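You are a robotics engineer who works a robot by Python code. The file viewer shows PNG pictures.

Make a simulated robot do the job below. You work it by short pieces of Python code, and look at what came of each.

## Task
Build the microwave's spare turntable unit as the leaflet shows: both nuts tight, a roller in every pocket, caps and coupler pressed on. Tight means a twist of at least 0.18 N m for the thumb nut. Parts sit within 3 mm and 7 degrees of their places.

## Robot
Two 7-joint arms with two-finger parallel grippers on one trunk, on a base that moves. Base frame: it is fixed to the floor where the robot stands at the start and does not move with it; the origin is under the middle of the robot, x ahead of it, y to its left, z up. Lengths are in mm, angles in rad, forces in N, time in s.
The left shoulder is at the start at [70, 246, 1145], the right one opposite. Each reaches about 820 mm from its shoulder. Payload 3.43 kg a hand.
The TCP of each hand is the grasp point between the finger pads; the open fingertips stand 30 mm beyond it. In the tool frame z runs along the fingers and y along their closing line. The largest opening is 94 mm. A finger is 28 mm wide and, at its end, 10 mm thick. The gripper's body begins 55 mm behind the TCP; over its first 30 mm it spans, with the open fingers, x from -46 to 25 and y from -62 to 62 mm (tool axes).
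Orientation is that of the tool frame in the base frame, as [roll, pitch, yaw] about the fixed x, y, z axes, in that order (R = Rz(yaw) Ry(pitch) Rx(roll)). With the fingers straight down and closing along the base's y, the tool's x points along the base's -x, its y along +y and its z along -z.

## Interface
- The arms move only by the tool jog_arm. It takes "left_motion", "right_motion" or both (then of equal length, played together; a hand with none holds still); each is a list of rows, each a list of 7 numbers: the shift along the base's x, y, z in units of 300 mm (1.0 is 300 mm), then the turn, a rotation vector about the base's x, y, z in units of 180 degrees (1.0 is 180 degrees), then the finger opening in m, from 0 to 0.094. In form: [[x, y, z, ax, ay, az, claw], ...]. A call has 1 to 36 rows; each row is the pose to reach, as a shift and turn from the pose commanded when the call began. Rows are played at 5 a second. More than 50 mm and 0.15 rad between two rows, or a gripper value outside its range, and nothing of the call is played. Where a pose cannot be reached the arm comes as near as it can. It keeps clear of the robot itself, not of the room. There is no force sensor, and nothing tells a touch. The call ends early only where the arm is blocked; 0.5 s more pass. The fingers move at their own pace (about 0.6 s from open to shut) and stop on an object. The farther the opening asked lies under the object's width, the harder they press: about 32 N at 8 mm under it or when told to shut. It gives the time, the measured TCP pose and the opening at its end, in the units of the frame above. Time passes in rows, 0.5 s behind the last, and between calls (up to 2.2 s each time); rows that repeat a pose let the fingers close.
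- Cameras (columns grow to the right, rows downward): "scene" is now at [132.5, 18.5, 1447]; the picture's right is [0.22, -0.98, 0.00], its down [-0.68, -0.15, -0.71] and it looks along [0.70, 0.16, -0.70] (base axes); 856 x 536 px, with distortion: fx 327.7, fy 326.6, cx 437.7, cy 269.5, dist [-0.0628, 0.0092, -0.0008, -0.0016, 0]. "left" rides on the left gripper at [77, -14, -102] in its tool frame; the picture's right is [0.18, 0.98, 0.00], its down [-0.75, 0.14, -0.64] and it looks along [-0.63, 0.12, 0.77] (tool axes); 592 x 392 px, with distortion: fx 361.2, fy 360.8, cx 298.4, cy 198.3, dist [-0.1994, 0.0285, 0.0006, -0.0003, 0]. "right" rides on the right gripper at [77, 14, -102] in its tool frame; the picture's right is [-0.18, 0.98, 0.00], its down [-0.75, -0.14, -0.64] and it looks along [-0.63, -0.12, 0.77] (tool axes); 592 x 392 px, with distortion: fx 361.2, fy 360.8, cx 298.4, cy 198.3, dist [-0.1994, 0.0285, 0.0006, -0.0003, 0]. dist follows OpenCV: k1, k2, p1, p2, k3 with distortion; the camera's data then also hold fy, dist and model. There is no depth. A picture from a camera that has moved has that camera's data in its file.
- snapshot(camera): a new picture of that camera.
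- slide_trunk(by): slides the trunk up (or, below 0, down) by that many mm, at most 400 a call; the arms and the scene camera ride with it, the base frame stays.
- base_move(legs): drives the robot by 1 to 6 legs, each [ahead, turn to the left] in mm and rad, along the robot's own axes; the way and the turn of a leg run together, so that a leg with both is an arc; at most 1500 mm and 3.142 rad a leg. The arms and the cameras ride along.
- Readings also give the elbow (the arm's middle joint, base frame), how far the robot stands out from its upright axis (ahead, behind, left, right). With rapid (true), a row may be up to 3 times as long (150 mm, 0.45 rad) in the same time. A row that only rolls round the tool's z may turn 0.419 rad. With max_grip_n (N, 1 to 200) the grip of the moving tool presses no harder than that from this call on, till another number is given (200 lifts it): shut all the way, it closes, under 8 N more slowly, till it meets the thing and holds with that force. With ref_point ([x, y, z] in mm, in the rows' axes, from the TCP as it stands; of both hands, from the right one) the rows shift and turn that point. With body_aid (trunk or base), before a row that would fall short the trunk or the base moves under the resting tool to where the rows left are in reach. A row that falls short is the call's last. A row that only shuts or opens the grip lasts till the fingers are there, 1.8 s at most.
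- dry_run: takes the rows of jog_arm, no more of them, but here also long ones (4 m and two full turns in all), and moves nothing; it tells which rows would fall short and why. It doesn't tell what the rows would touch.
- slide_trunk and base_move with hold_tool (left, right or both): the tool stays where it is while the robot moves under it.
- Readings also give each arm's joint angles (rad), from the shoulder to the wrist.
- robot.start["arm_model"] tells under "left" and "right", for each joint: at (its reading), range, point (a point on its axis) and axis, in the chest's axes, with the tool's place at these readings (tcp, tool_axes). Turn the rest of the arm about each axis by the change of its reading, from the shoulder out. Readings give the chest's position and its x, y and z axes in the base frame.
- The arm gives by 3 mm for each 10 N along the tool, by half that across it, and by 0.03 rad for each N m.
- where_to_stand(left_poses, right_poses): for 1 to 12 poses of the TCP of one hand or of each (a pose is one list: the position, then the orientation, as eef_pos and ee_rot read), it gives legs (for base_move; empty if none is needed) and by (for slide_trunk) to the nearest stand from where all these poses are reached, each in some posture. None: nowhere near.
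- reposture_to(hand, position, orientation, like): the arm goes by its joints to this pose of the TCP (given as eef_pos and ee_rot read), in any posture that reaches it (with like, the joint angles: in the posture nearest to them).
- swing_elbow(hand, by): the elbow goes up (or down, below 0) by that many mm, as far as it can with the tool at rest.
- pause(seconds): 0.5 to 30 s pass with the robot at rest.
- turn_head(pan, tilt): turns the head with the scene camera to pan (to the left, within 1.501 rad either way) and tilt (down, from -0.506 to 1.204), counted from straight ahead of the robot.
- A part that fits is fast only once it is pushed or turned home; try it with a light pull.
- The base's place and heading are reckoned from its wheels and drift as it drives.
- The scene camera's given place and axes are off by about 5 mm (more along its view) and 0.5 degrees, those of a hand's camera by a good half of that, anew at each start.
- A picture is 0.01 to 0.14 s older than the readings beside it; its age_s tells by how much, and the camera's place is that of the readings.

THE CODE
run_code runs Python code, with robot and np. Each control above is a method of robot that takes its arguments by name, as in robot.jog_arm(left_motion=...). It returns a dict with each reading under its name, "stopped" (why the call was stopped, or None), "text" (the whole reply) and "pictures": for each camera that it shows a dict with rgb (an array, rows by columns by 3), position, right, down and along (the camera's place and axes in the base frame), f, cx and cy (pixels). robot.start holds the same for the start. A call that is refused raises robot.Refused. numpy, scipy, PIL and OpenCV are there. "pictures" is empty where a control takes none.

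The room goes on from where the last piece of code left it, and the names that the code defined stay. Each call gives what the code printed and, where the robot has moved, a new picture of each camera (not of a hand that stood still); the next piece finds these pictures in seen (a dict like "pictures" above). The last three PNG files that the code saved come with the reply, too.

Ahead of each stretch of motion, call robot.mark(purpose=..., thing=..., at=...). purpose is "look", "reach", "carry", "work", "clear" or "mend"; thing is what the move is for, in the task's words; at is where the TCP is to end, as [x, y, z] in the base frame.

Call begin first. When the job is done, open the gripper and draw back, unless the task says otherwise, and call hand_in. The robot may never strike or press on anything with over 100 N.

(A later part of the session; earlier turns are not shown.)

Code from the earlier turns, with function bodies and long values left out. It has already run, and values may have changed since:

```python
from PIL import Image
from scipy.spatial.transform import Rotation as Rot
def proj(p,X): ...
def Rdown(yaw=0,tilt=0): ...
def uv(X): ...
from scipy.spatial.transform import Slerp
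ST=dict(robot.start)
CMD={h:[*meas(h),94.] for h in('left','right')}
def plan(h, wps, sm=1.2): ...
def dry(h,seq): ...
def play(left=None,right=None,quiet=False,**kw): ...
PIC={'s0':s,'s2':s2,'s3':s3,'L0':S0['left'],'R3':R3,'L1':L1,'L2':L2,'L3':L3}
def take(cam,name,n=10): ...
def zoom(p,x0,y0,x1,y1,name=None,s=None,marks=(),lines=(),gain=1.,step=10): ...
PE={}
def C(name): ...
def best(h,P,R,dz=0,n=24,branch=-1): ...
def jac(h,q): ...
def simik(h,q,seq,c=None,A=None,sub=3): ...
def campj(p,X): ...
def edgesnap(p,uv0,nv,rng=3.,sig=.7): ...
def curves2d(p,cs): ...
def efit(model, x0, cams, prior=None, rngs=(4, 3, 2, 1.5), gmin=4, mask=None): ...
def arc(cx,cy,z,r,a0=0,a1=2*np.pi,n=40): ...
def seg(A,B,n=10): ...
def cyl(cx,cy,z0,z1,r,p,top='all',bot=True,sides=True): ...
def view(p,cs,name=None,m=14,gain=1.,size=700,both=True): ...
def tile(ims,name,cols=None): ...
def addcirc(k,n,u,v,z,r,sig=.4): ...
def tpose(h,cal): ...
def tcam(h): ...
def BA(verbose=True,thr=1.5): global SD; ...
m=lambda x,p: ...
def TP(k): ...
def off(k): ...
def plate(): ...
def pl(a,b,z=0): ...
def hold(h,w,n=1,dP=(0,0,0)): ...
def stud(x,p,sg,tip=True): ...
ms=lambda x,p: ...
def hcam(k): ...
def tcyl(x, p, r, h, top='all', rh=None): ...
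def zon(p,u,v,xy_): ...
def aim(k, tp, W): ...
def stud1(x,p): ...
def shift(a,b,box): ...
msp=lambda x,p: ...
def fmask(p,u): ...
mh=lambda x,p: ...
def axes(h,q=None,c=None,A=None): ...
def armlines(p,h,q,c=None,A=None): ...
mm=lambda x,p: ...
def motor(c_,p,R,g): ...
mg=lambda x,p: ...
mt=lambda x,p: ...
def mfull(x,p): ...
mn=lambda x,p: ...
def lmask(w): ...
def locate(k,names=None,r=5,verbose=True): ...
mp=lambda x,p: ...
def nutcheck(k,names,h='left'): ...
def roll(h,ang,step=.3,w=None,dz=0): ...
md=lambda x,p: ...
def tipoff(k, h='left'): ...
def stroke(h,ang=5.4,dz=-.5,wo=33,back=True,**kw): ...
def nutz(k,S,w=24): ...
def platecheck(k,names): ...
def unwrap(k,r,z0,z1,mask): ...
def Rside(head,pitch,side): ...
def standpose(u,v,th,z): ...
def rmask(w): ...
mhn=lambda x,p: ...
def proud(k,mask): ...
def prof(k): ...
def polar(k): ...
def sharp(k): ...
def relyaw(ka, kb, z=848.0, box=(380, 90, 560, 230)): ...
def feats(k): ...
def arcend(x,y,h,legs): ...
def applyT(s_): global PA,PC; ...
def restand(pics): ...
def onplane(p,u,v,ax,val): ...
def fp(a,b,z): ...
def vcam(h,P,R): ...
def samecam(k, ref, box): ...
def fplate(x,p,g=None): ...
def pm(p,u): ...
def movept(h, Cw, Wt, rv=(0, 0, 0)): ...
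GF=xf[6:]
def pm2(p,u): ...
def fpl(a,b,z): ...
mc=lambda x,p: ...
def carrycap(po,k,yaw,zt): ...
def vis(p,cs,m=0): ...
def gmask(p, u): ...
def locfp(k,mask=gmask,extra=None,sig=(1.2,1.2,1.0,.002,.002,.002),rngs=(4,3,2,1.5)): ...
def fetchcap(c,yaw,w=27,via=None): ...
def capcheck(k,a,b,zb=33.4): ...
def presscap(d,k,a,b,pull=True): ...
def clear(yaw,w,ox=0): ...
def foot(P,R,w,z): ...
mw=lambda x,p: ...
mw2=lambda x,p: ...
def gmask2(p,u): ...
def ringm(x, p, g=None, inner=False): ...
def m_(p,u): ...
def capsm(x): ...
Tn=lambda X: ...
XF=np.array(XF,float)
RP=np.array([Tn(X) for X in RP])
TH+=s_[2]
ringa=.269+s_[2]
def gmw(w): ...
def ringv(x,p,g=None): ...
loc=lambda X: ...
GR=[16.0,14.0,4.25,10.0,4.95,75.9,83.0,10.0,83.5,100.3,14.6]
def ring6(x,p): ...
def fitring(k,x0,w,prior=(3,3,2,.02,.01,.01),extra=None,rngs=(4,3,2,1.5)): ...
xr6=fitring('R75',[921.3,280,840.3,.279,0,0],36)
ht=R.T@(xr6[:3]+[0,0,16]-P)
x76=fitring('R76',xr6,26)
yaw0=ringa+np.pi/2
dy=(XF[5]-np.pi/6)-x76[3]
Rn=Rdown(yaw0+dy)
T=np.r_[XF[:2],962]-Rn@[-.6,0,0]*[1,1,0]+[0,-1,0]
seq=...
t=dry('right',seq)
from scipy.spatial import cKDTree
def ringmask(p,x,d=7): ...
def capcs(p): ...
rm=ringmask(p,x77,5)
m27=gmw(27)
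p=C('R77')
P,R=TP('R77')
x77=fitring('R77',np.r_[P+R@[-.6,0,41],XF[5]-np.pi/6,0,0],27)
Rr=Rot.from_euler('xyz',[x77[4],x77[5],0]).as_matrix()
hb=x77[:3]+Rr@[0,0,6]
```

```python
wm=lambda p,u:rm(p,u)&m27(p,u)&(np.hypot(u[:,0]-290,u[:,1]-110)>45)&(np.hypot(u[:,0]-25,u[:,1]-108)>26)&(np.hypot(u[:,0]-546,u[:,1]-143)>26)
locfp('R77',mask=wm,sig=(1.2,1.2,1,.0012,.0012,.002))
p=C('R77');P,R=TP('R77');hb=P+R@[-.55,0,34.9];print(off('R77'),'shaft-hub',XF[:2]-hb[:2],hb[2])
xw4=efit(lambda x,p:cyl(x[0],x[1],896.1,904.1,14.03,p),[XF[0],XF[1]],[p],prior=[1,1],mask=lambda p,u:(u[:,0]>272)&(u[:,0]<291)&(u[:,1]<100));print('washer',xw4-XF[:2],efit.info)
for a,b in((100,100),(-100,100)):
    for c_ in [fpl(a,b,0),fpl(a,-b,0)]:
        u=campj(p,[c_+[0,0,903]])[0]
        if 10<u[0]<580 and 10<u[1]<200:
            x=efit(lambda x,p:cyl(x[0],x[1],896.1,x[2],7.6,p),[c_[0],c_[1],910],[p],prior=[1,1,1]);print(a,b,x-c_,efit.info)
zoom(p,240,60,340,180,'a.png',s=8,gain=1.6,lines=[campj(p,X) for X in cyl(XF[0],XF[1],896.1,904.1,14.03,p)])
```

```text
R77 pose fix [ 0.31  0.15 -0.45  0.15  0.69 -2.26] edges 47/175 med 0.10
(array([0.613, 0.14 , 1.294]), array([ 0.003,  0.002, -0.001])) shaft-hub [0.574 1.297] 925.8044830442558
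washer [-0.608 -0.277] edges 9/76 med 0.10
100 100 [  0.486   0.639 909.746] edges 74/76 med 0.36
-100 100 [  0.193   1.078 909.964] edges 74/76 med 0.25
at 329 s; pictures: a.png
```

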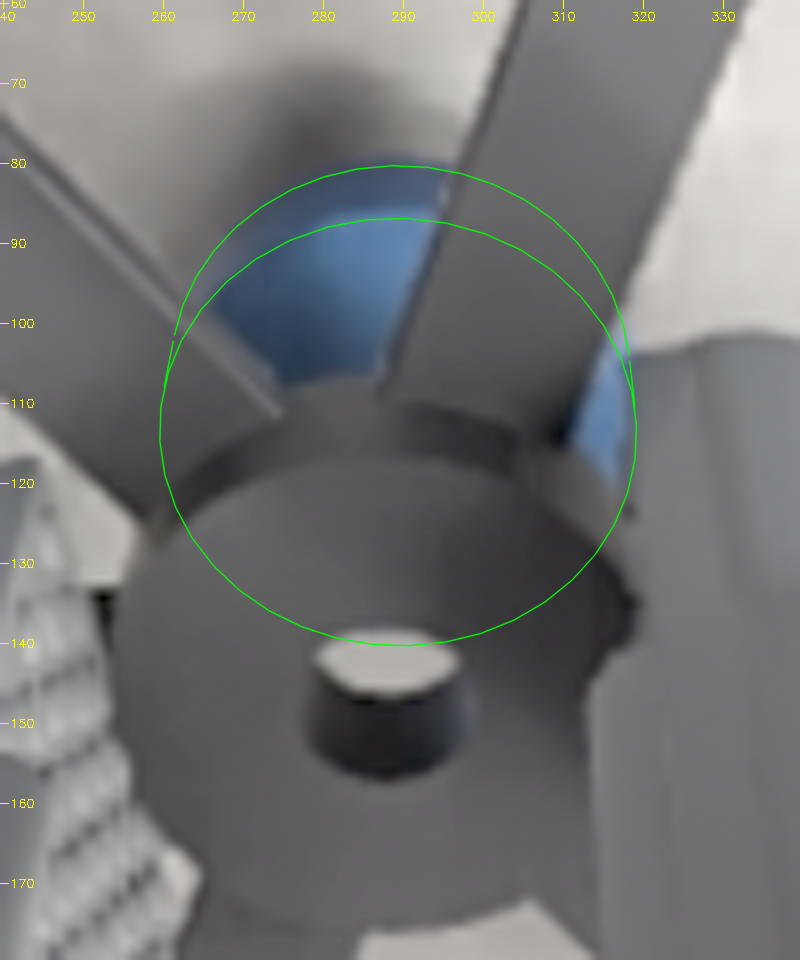

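```python
P0=CMD['right'][0].copy();d=np.array([.2,1.15,0]);Rn=Rot.from_euler('z',-.005).as_matrix()@CMD['right'][1]
play(right=plan('right',[(P0+d+[0,0,-1],Rn,None,2),(P0+d+[0,0,-13],None,None,3.5)],sm=.8))
take('right','R78');print(off('R78'))
zoom(PIC['R78'],240,80,340,190,'a.png',s=7,gain=1.6)
```

```text
right t=330.3 pos [638.8 300.1 948.1] err [-1.4 -1.  -0.9] rot err [-0.002 -0.002 -0.   ] w 26.9 q [ 1.35  0.77  1.7   2.06 -1.06 -1.99  1.36]
(array([1.587, 1.265, 0.807]), array([ 0.001, -0.001,  0.002]))
at 330 s; pictures: scene, right, a.png
```

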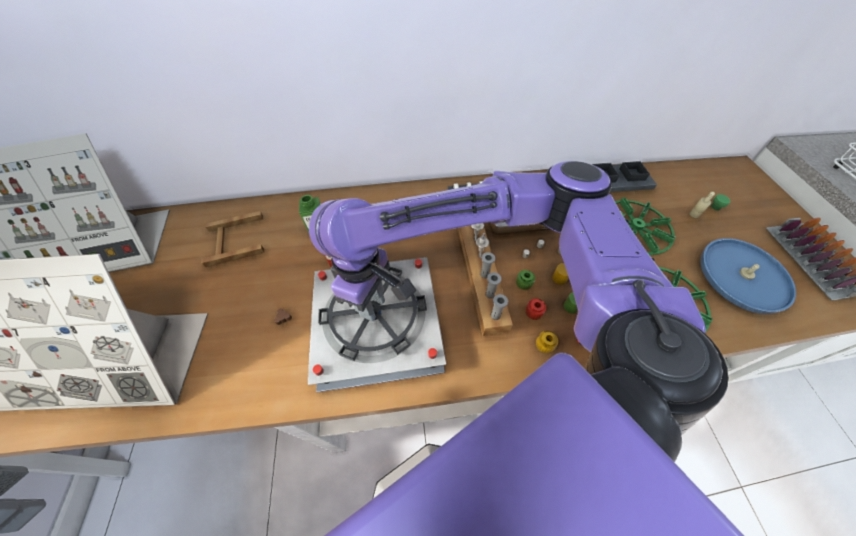

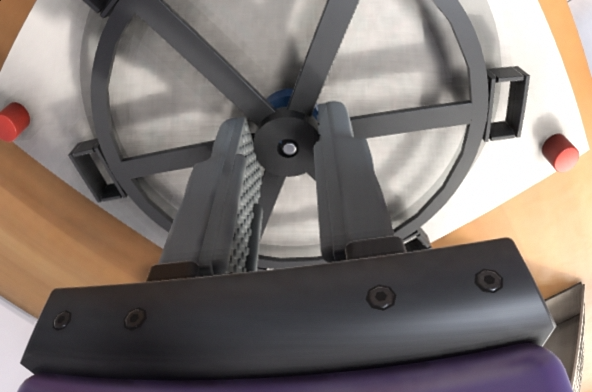

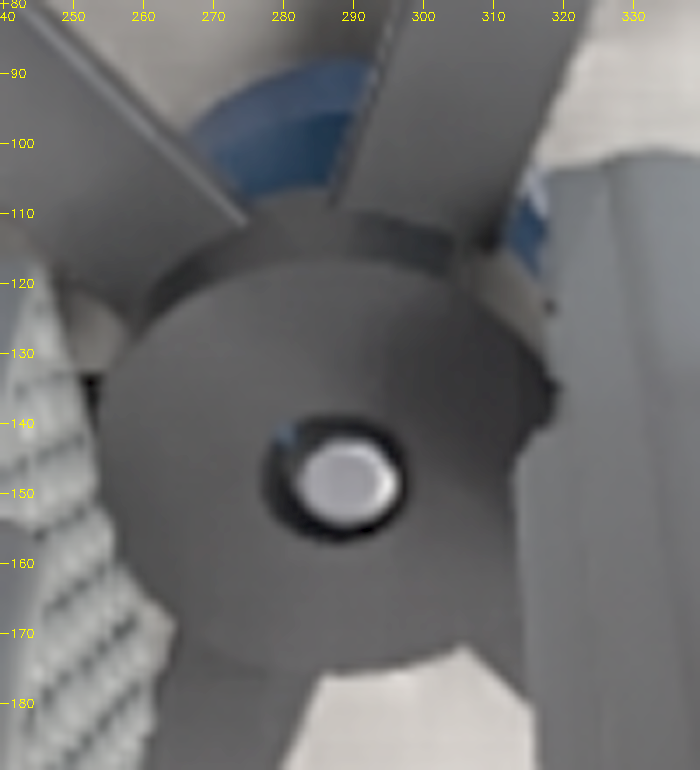

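```python
P0=CMD['right'][0].copy();d=CMD['right'][1]@[0,.45,0]
play(right=plan('right',[(np.r_[P0[:2]+d[:2],943],None,None,4),(np.r_[P0[:2]+d[:2],938.5],None,None,2.5)],sm=.8))
take('right','R79');PE['R79']=np.zeros(6);p=C('R79');P,R=TP('R79');print(off('R79'))
x79=fitring('R79',np.r_[P+R@[-.6,0,41],XF[5]-np.pi/6,0,0],27)
for tl in(.2,.3):
    Rg=Rdown(TH,tl);out=[]
    for i in(0,5):
        G=RP[i]-33*Rg[:,2];P=CMD['right'][0]
        seq=plan('right',[(P+[0,0,40],None,None),([780,200,1020],None,None),(G+[-60,20,130],Rg,None),(G+[0,0,40],None,None),(G,None,None)])
        print(tl,i,G.round(0),dry('right',seq)[:260])
```

```text
right t=331.6 pos [640.  300.4 938.6] err [ 0.2 -0.8  0.1] rot err [ 0.    -0.003 -0.   ] w 26.9 q [ 1.33  0.77  1.71  2.06 -1.08 -1.99  1.36]
(array([ 0.79 ,  1.32 , -0.022]), array([0.001, 0.002, 0.   ]))
R79 ring [639.249 300.466 897.837  -0.294   0.002  -0.001] edges 98/250 med 0.25
0.2 0 [1059.  157.  887.] every row is in reach
0.2 5 [1097.  -20.  887.] every row is in reach
0.3 0 [1056.  157.  886.] every row is in reach
0.3 5 [1094.  -20.  886.] every row is in reach
at 332 s; pictures: scene, right
```

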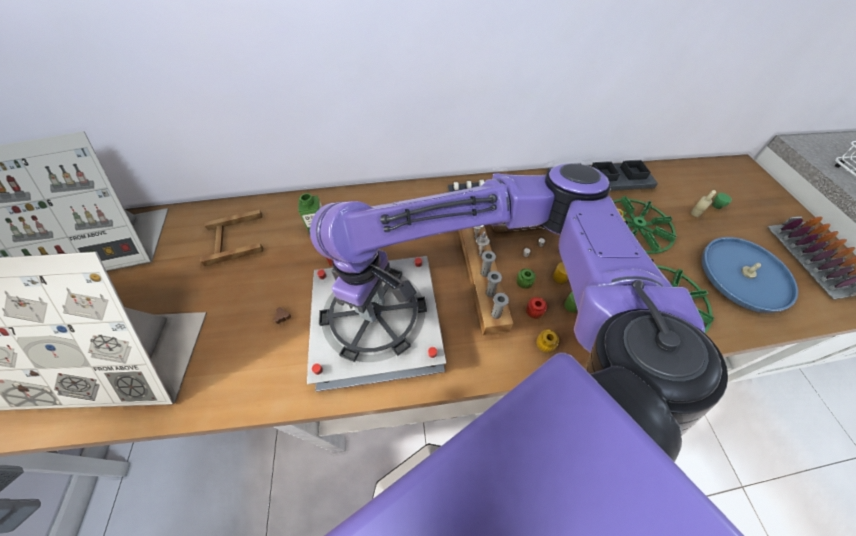

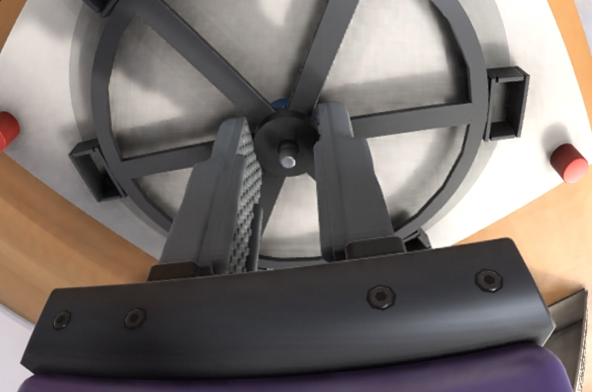

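```python
P=CMD['right'][0];Rg=Rdown(TH,.2);G=RP[0]-33*Rg[:,2];T=G-38*Rg[:,2]
robot.mark(purpose="clear",thing="roller ring",at=(P+[0,0,30]).tolist())
play(right=plan('right',[(P+[0,0,.5],None,36,.5),(P+[0,0,30],None,36,20)],sm=.6),quiet=True)
take('right','R80')
robot.mark(purpose="reach",thing="roller",at=G.tolist())
play(right=plan('right',[([720,275,1005],None,None),([930,215,1010],Rdown(.45,.15),24),(T+[-18,6,45],Rg,24),(T+[-3,0,12],None,None,30),(T,None,None,12)]))
take('right','R81');take('scene','s32');p=C('R81');print(off('R81'))
zoom(p,0,0,592,300,'a.png',s=3,gain=1.3,step=20,marks=[proj(p,X) for X in RP])
```

```text
right t=336.5 pos [1052.3  155.5  925.1] err [ 0.5 -0.2  1. ] rot err [-0.003 -0.001 -0.002] w 24.2 q [ 1.36  0.88  1.78  0.91 -1.32 -1.63  1.  ]
(array([-0.026,  0.67 , -0.664]), array([0.003, 0.001, 0.001]))
at 336 s; pictures: scene, right, a.png
```

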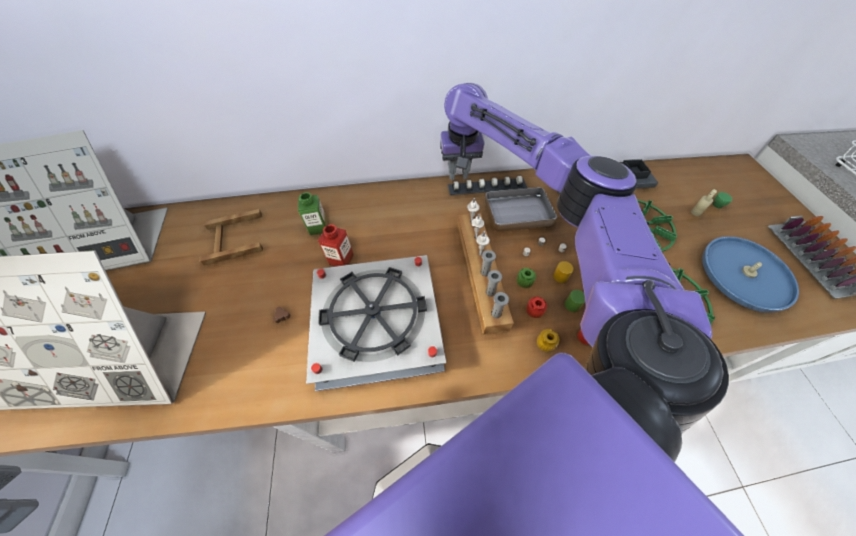

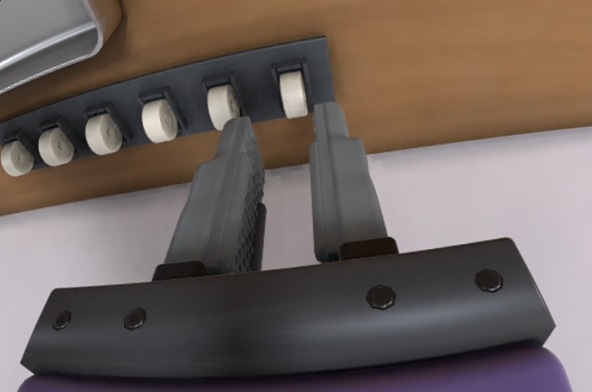

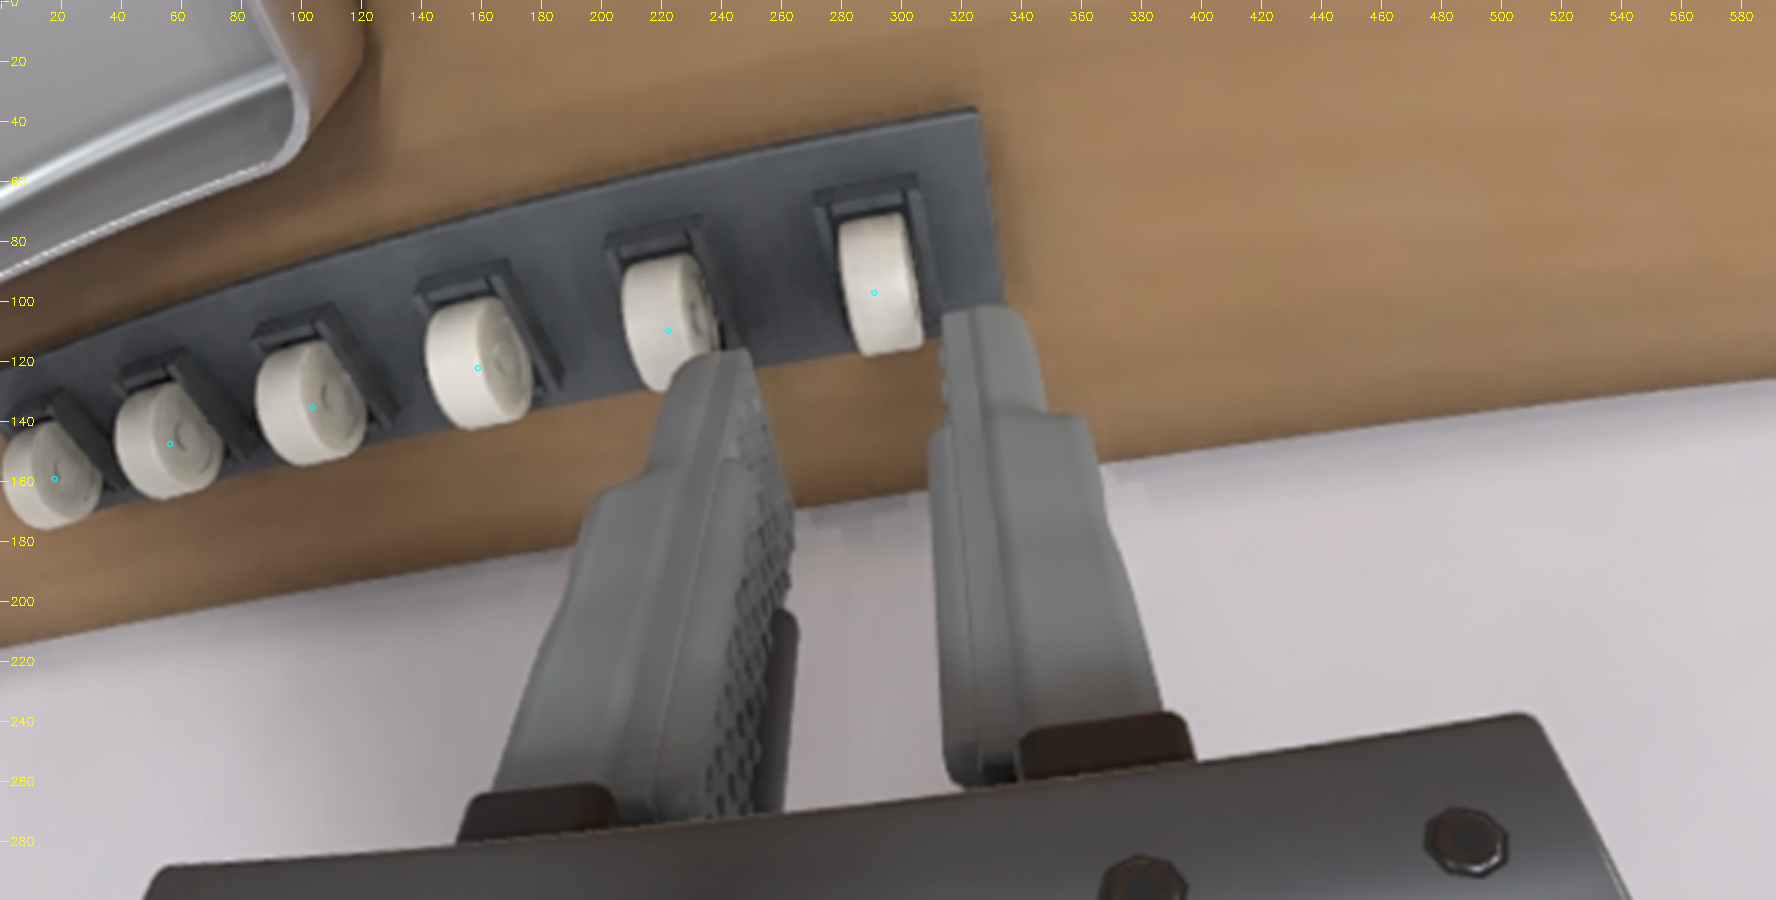

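```python
def rollm(c_,ax,r,wd,p,face=True):
    # roller: centre c_, unit axis ax
    ax=np.array(ax,float);ax/=np.linalg.norm(ax);q=p['position']-c_;a=q@ax;e1=q-a*ax;D=np.linalg.norm(e1);e1/=D;e2=np.cross(ax,e1);h=np.arccos(r/D);out=[]
    for s in(1,-1):
        near=s*a>wd/2
        th=np.linspace(-h+.1,h-.1,14) if not near else np.linspace(h+.1,2*np.pi-h-.1,14)
        out.append(c_+s*ax*wd/2+r*(np.cos(th)[:,None]*e1+np.sin(th)[:,None]*e2))
        b=c_+r*(np.cos(h)*e1+s*np.sin(h)*e2);out.append(seg(b-ax*(wd/2-1.5),b+ax*(wd/2-1.5),6))
    return out
def rowm(x,p,idx=range(6)):
    ax=np.array([-np.sin(x[3]),np.cos(x[3]),0]);out=[]
    for i in idx: out+=rollm(np.array(x[:3])-ax*x[4]*i,ax,x[5],x[6],p)
    return out
p=C('R81');m24=gmw(24)
x0=np.r_[RP[0][:2]+[-1,-1],855.5,TH,36.1,12,11]
xo=efit(rowm,x0,[p],prior=[3,3,1,.02,.5,.5,1],rngs=(4,3,2,1.5),mask=m24);print(xo,efit.info,uv(xo[:3]))
zoom(p,0,50,330,190,'a.png',s=5,gain=1.2,step=20,lines=[campj(p,X) for X in rowm(xo,p)])
zoom(p,120,50,330,160,'b.png',s=8,gain=1.5,step=10)
```

```text
[1063.275  159.954  855.494    0.213   36.28    10.969    8.988] edges 180/240 med 0.13 [1073.357  -63.6    855.494]
at 336 s; pictures: a.png, b.png
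```

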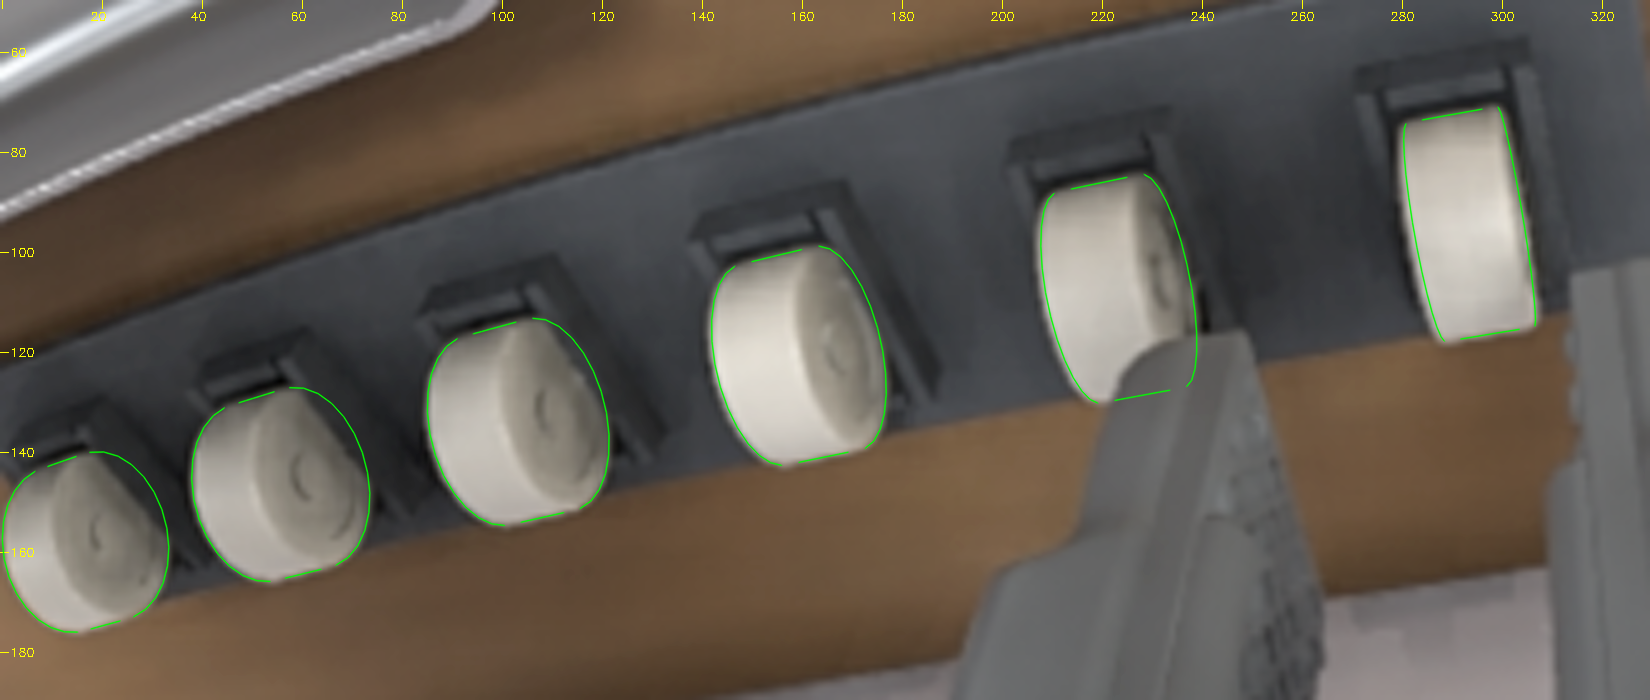

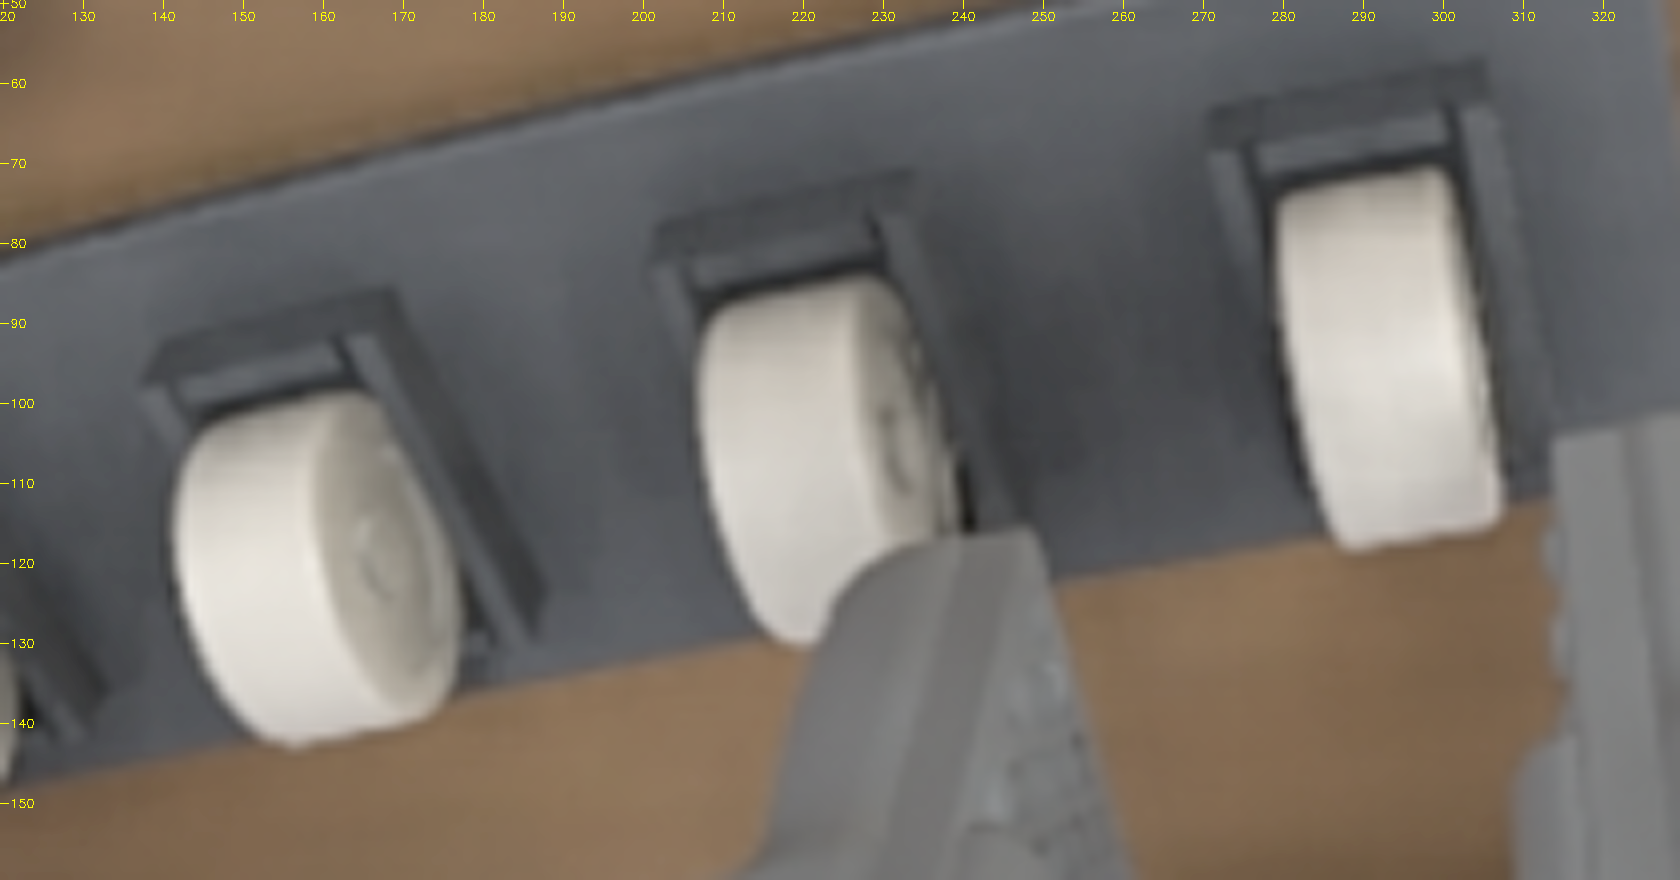

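```python
P,R=TP('R81');cw=np.array(xo[:3]);cw=p['position']+(cw-p['position'])*(1-.5/155)
print('roller in tool',R.T@(cw-P),Rot.from_matrix(R@Rdown(xo[3],.2).T).as_rotvec())
Rg=Rdown(xo[3]+.001,.2);G=aim('R81',[0,0,33.5],cw);print(G)
play(right=plan('right',[(G-14*Rg[:,2],Rg,21,12),(G,None,21,8)]))
take('right','R82')
def fitroll(k,c0,w,prior=(2,2,2,.03,.03),tool=False,show_=True):
    p=hcam(k);m=gmw(w)
    mod=lambda x,p:rollm(np.array(x[:3]),[x[3],1,x[4]],10.93,9.0,p)
    mk=(lambda p,u:np.ones(len(u),bool)) if w>15 else (lambda p,u:(u[:,0]<np.interp(u[:,1],[100,138,146,170],[296,294,289,288]))|(u[:,1]<102))
    x=efit(mod,np.r_[c0,0,0],[p],prior=prior,mask=mk,rngs=(4,3,2,1.5));print(k,'roller in tool',x,efit.info)
    if show_: view(p,mod(x,p),'b.png',m=22,gain=1.2,size=500)
    return x
xt=fitroll('R82',[0,0,33.5],21);print(off('R82'))
```

```text
roller in tool [ 2.006  2.767 69.757] [-0.003 -0.001 -0.005]
[1056.372  159.33   888.144]
right t=338.5 pos [1055.3  158.4  888.2] err [-1.1 -0.9  0.1] rot err [-0.003 -0.001 -0.007] w 21.0 q [ 1.3   0.81  1.82  0.81 -1.38 -1.54  0.93]
R82 roller in tool [ 0.858  0.048 32.069  0.017 -0.025] edges 39/40 med 0.14
(array([ 0.612,  1.541, -0.142]), array([0.004, 0.001, 0.006]))
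at 338 s; pictures: scene, right, b.png
```

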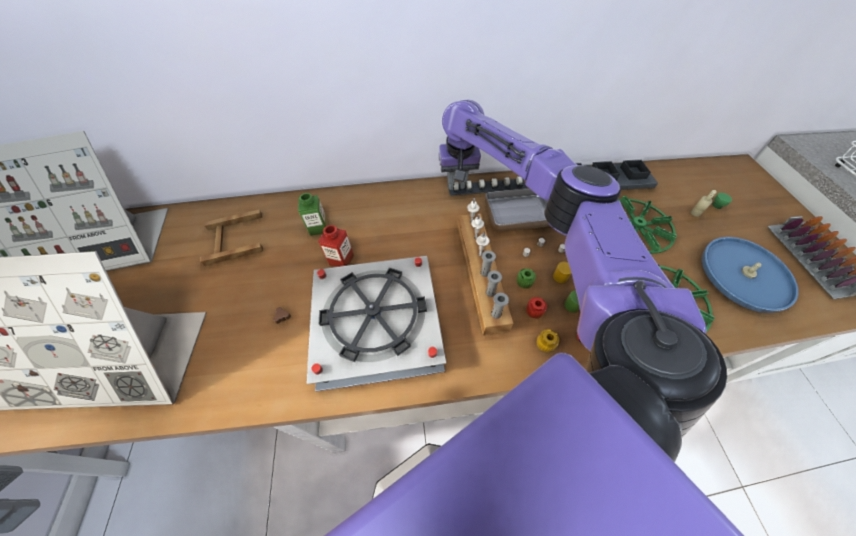

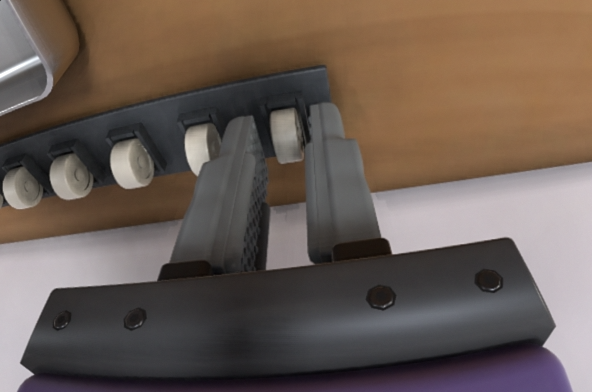

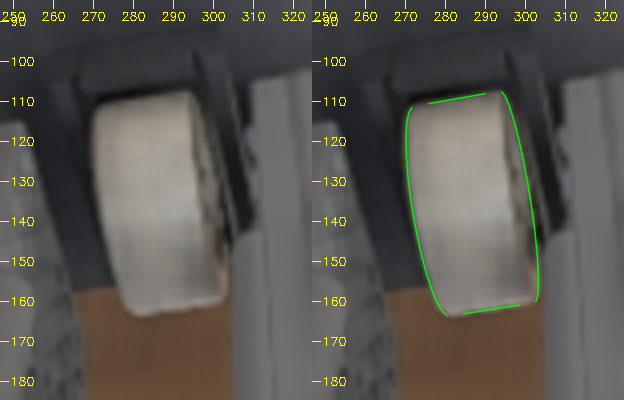

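```python
RING=np.array([XF[0],XF[1],897.9,-.294,0,0])
YAW={0:1,1:1,2:-1,3:-1,4:-1,5:1}
def pocket(k,x=None):
    x=RING if x is None else x;ph=x[3]+k*np.pi/3
    yaw=(ph+YAW[k]*np.pi/2+np.pi)%(2*np.pi)-np.pi
    return np.array([x[0]+92.15*np.cos(ph),x[1]+92.15*np.sin(ph),907.1]),yaw
print([(k,pocket(k)[0].round(0),round(pocket(k)[1],2)) for k in range(6)])
ROFF=np.array([.5,.3,.8])
def carryseq(k,xt,via):
    P,R,_=CMD['right'];c_,yaw=pocket(k);Rn=Rdown(yaw)
    T=c_+[0,0,15.5]-Rn@[xt[0],0,xt[2]]+ROFF
    sl=Slerp([0,1],Rot.from_matrix([R,Rn]))
    return T,plan('right',[(P+[-1,0,16],None,None,9),(P+[-8,0,55],None,None,30)]+[(v,sl(f).as_matrix(),None) for v,f in via]+[(T+[8,-3,36],Rn,None),(T+[0,0,12],None,None,22),(T,None,None,7)])
R=CMD['right'][1]
play(right=hold('right',14,1,R@[0,0,-.7])+hold('right',0,3,R@[0,0,-.7]))
T,seq=carryseq(0,[.6,0,33],[([1010,185,985],.15),([860,240,1005],.65)])
t=dry('right',seq);print(t,T,len(seq))
if 'every row' in t and 6<ST['right_width']<12:
    robot.mark(purpose="carry",thing="roller",at=T.tolist())
    play(right=seq);take('right','R83')
    xt=fitroll('R83',[.6,0,33],9)
```

```text
[(0, array([728., 275., 907.]), np.float64(1.28)), (1, array([707., 365., 907.]), np.float64(2.32)), (2, array([619., 391., 907.]), np.float64(0.23)), (3, array([552., 328., 907.]), np.float64(1.28)), (4, array([573., 238., 907.]), np.float64(2.32)), (5, array([661., 212., 907.]), np.float64(0.23))]
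right t=339.6 pos [1055.7  158.2  888.4] err [-0.5 -1.1 -0.4] rot err [-0.004 -0.002  0.   ] w 8.5 q [ 1.3   0.82  1.82  0.81 -1.38 -1.54  0.93]
every row is in reach [729.066 275.68  956.4  ] 16
right t=343.3 pos [729.  274.  956.8] err [-0.1 -1.7  0.4] rot err [-0.001 -0.003 -0.001] w 8.4 q [ 1.34  0.92  1.78  1.93 -1.03 -2.01  1.09]
R83 roller in tool [-1.603 -1.231 36.879 -0.045  0.014] edges 22/40 med 0.17
at 343 s; pictures: scene, right, b.png
```

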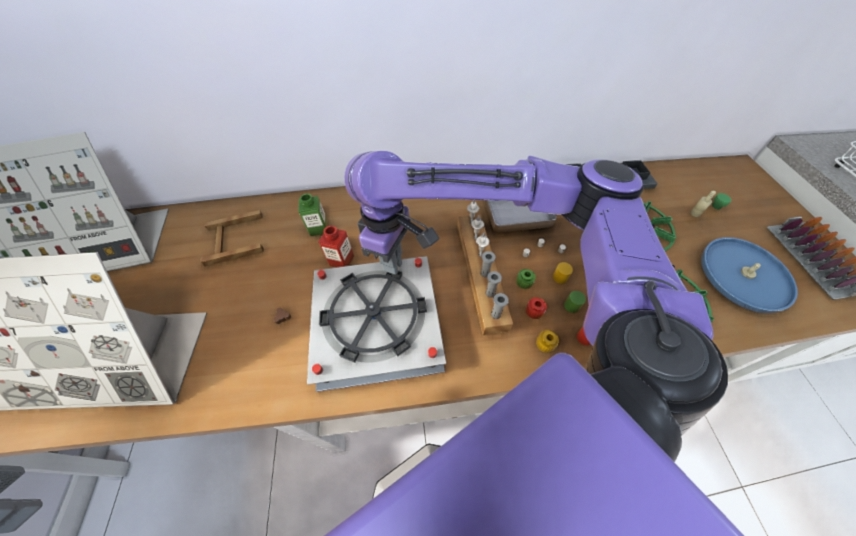

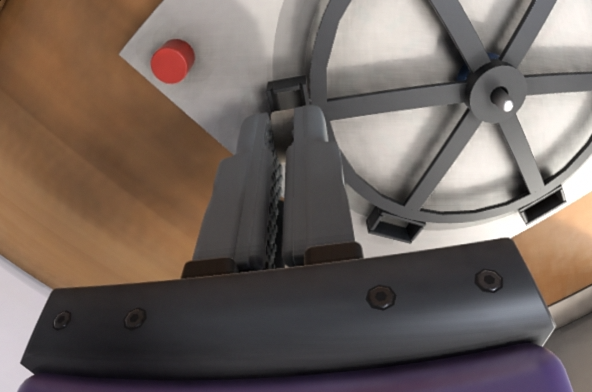

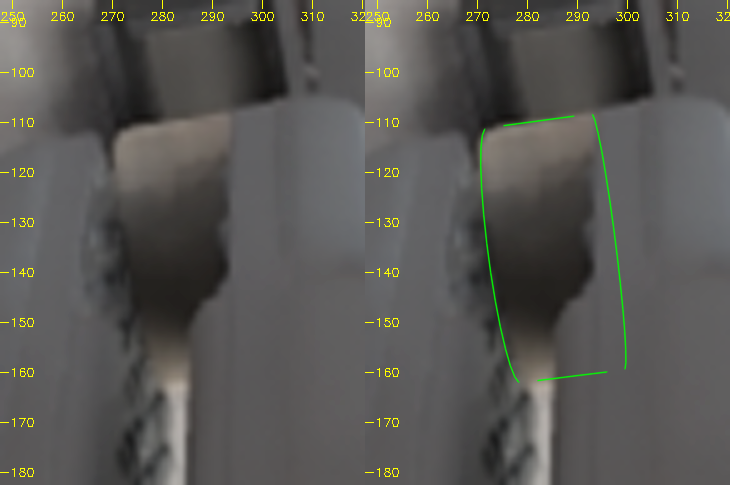

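```python
def pocketm(x,k):
    R=Rot.from_euler('xyz',[x[4],x[5],0]).as_matrix()@Rot.from_euler('z',x[3]+k*np.pi/3).as_matrix()
    f=lambda r0,r1,h,z:np.array([[r0,-h,z],[r1,-h,z],[r1,h,z],[r0,h,z],[r0,-h,z]])@R.T+x[:3]
    return [f(83.6,100.5,14.6,10),f(85.7,98.6,12.7,10)],R@[92.15,0,9.2]+x[:3],R
def nopocket(p,u): return ~((u[:,0]>265)&(u[:,0]<312)&(u[:,1]>102))
def pocketcheck(name,k,xt):
    p=C(name);x=fitring(name,RING,8.5,prior=(2,2,1,.02,.004,.004),extra=nopocket,rngs=(5,3,2,1.5))
    cs,c_,Rk=pocketm(x,k);P,R=TP(name);ct=R.T@(c_-P);rad=R.T@Rk[:,0];ya=np.arctan(rad[0]/rad[1])
    d=R@(ct-np.array([xt[0],0,xt[2]]));print('pocket centre in tool',ct,'yaw in tool',round(ya,4),'move',d,'off',off(name)[0])
    t=hcam(name);a=zoom(p,235,55,345,175,None,s=6,gain=1.7);b=zoom(p,235,55,345,175,None,s=6,gain=1.7,lines=[campj(p,X) for X in cs]+[campj(t,X) for X in rollm(np.array([xt[0],0,xt[2]]),[0,1,0],10.93,9,t)])
    Image.fromarray(np.hstack([a,b])).save('a.png');return d,ya,x
xt=np.array([.3,0,33.]);d,ya,xk=pocketcheck('R83',0,xt)
p=C('R83');zoom(p,200,0,592,260,'b.png',s=3,gain=1.4,step=20,lines=[campj(p,X) for X in vis(p,ring6(xk,p))])
```

```text
R83 ring [639.106 299.76  898.629  -0.293  -0.002  -0.004] edges 129/182 med 0.29
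pocket centre in tool [ 1.131  1.512 48.12 ] yaw in tool 0.0021 move [ -1.655  -0.354 -15.123] off [0.095 1.854 0.089]
at 343 s; pictures: a.png, b.png
```

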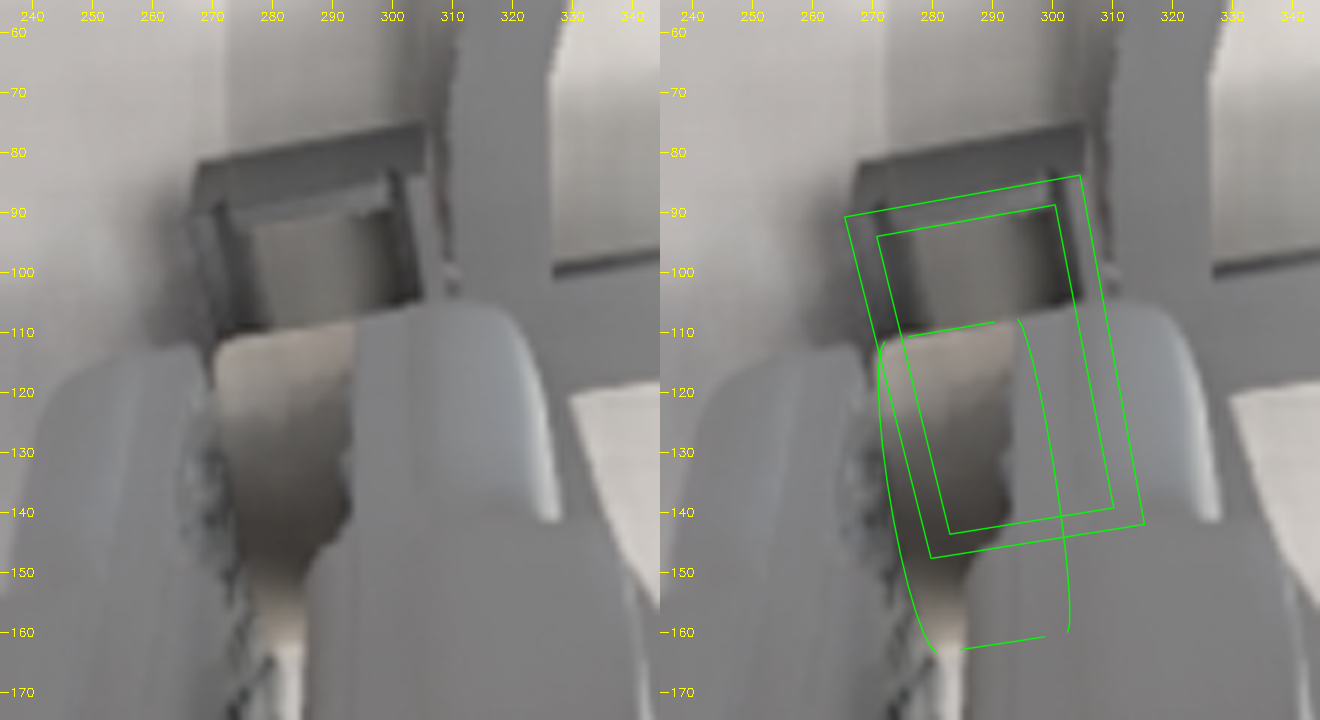

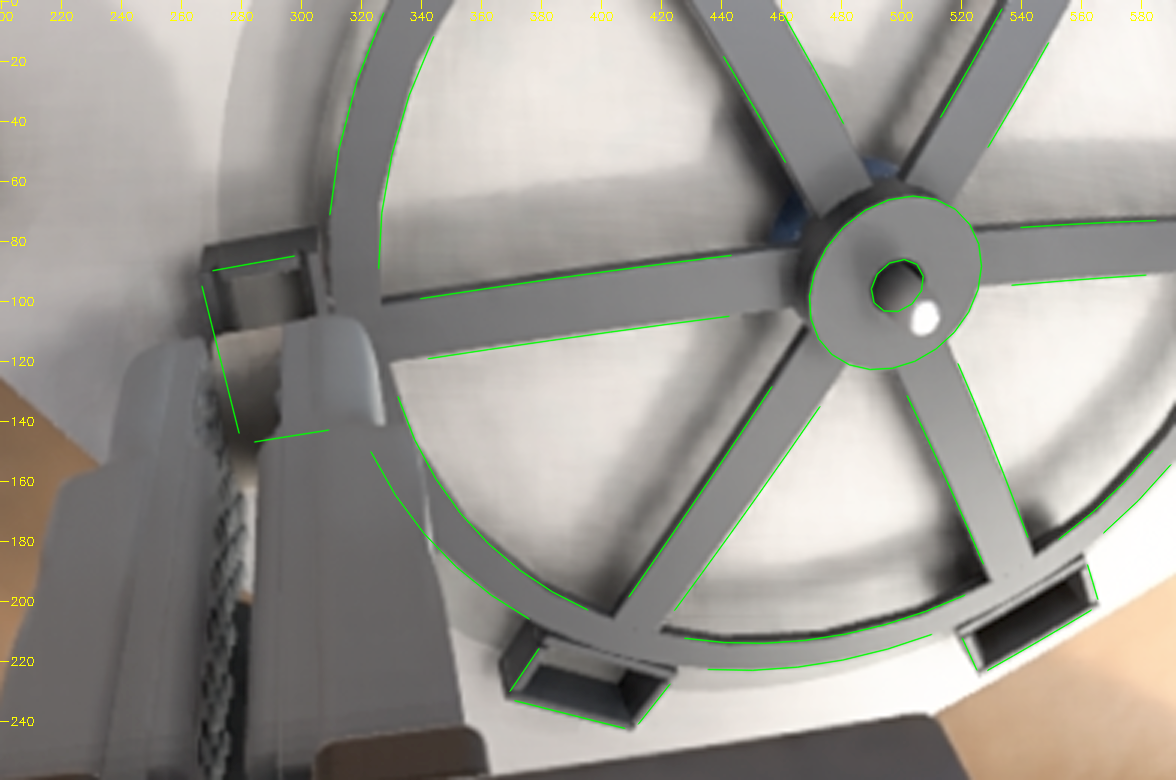

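```python
P0=CMD['right'][0].copy();R=CMD['right'][1];dd=np.r_[(d+R@[.3,.45,0])[:2],0];ZS=P0[2]+d[2]
play(right=plan('right',[(P0+dd+[0,0,-1.5],None,None,2),(P0+dd+[0,0,-9.5],None,None,3.5)],sm=.8))
take('right','R84');d2,ya,xk=pocketcheck('R84',0,xt)
```

```text
right t=344.5 pos [726.6 273.2 947.6] err [-0.3 -2.   0.7] rot err [-0.002 -0.003 -0.002] w 8.4 q [ 1.32  0.92  1.77  1.94 -1.06 -1.99  1.08]
R84 ring [638.625 300.295 898.12   -0.294  -0.001   0.   ] edges 111/182 med 0.20
pocket centre in tool [-0.583 -0.531 39.895] yaw in tool 0.0017 move [ 0.76   0.686 -6.896] off [ 0.707  1.916 -0.295]
at 344 s; pictures: scene, right, a.png
```

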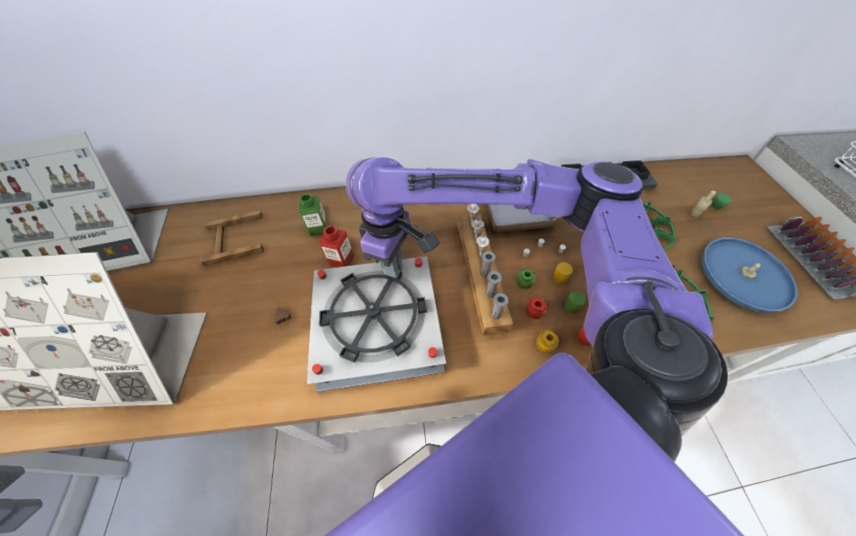

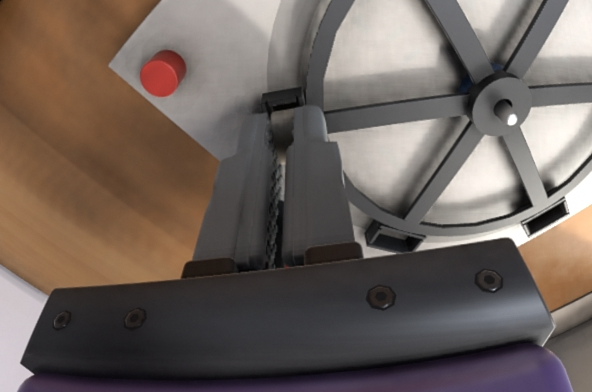

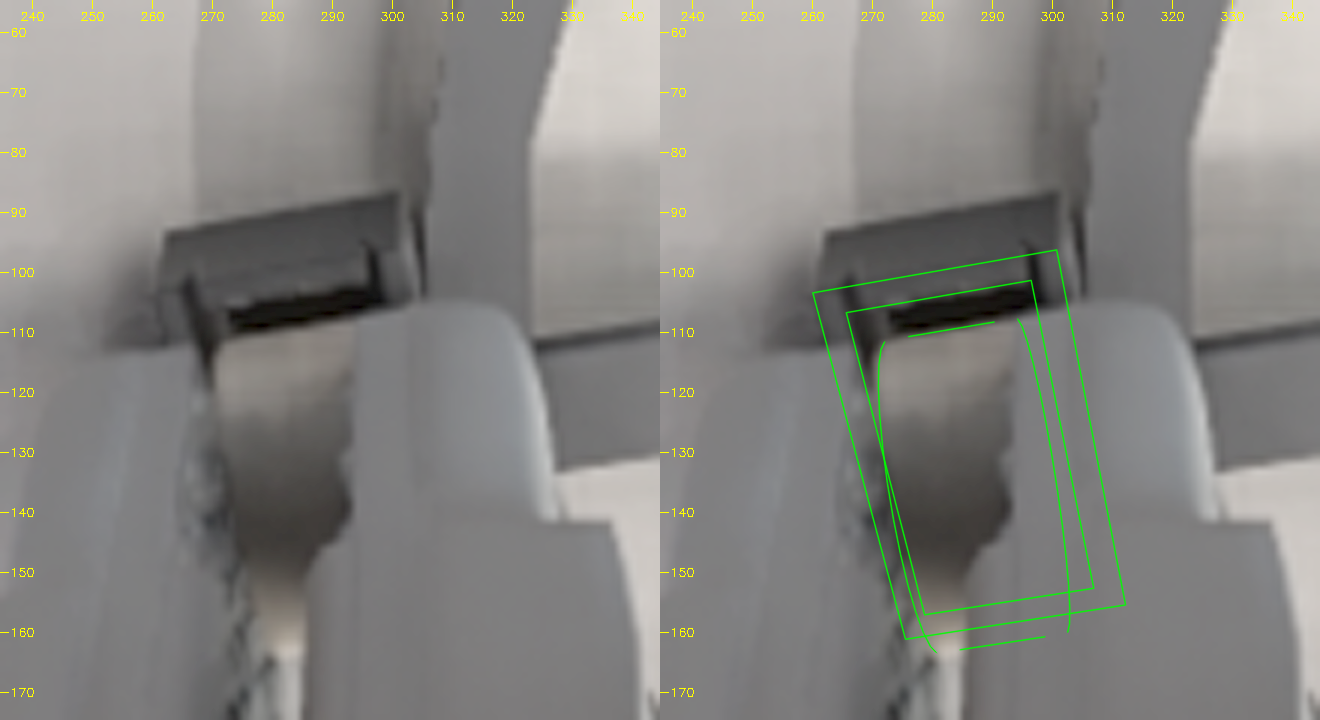

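```python
P0=CMD['right'][0].copy();R=CMD['right'][1]
T=P0+R@[-.6,-.1,0]+[0,0,-6.6]
play(right=plan('right',[(T,None,None,3)],sm=.8))
def release(name):
    P=CMD['right'][0]
    robot.mark(purpose="clear",thing="roller",at=(P+[0,0,28]).tolist())
    play(right=plan('right',[(P+[0,0,.3],None,19,.3),(P+[0,0,28],None,21,18)],sm=.6),quiet=True);take('right',name)
release('R85')
zoom(PIC['R85'],235,40,345,160,'a.png',s=6,gain=1.5)
G0=np.array([1056.2,159.3,888.8]);AX=np.array([-np.sin(.213),np.cos(.213),0])
def fetchroll(i,name,via,tl=.2):
    Rg=Rdown(.214,tl);G=G0+33*Rdown(.214,.2)[:,2]-AX*36.1*i-33*Rg[:,2];P,R,_=CMD['right'];sl=Slerp([0,1],Rot.from_matrix([R,Rg]))
    seq=plan('right',[(v,sl(f).as_matrix(),21) for v,f in via]+[(G+[-28,4,85],Rg,21),(G-26*Rg[:,2],None,None,32),(G,None,None,10)])
    t=dry('right',seq);print(t,len(seq))
    if 'every row' not in t: return
    robot.mark(purpose="reach",thing="roller",at=G.tolist())
    play(right=seq);take('right',name);return fitroll(name,[.3,0,33],21,prior=(2,2,1,.03,.03))
xt=fetchroll(1,'R86',[([780,255,1000],.15),([930,185,1008],.75)])
```

```text
right t=345.4 pos [725.6 274.8 940.2] err [-1.6 -0.9 -0.1] rot err [-0.    -0.002 -0.002] w 8.4 q [ 1.31  0.92  1.76  1.94 -1.08 -1.97  1.07]
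every row is in reach 15
right t=350.6 pos [1063.2  122.9  888. ] err [-0.6 -1.1 -0.8] rot err [-0.004 -0.003 -0.006] w 20.6 q [ 1.27  0.89  1.84  0.84 -1.37 -1.52  0.88]
R86 roller in tool [-0.201  0.626 31.915  0.009 -0.029] edges 38/40 med 0.10
at 351 s; pictures: scene, right, a.png, b.png
```

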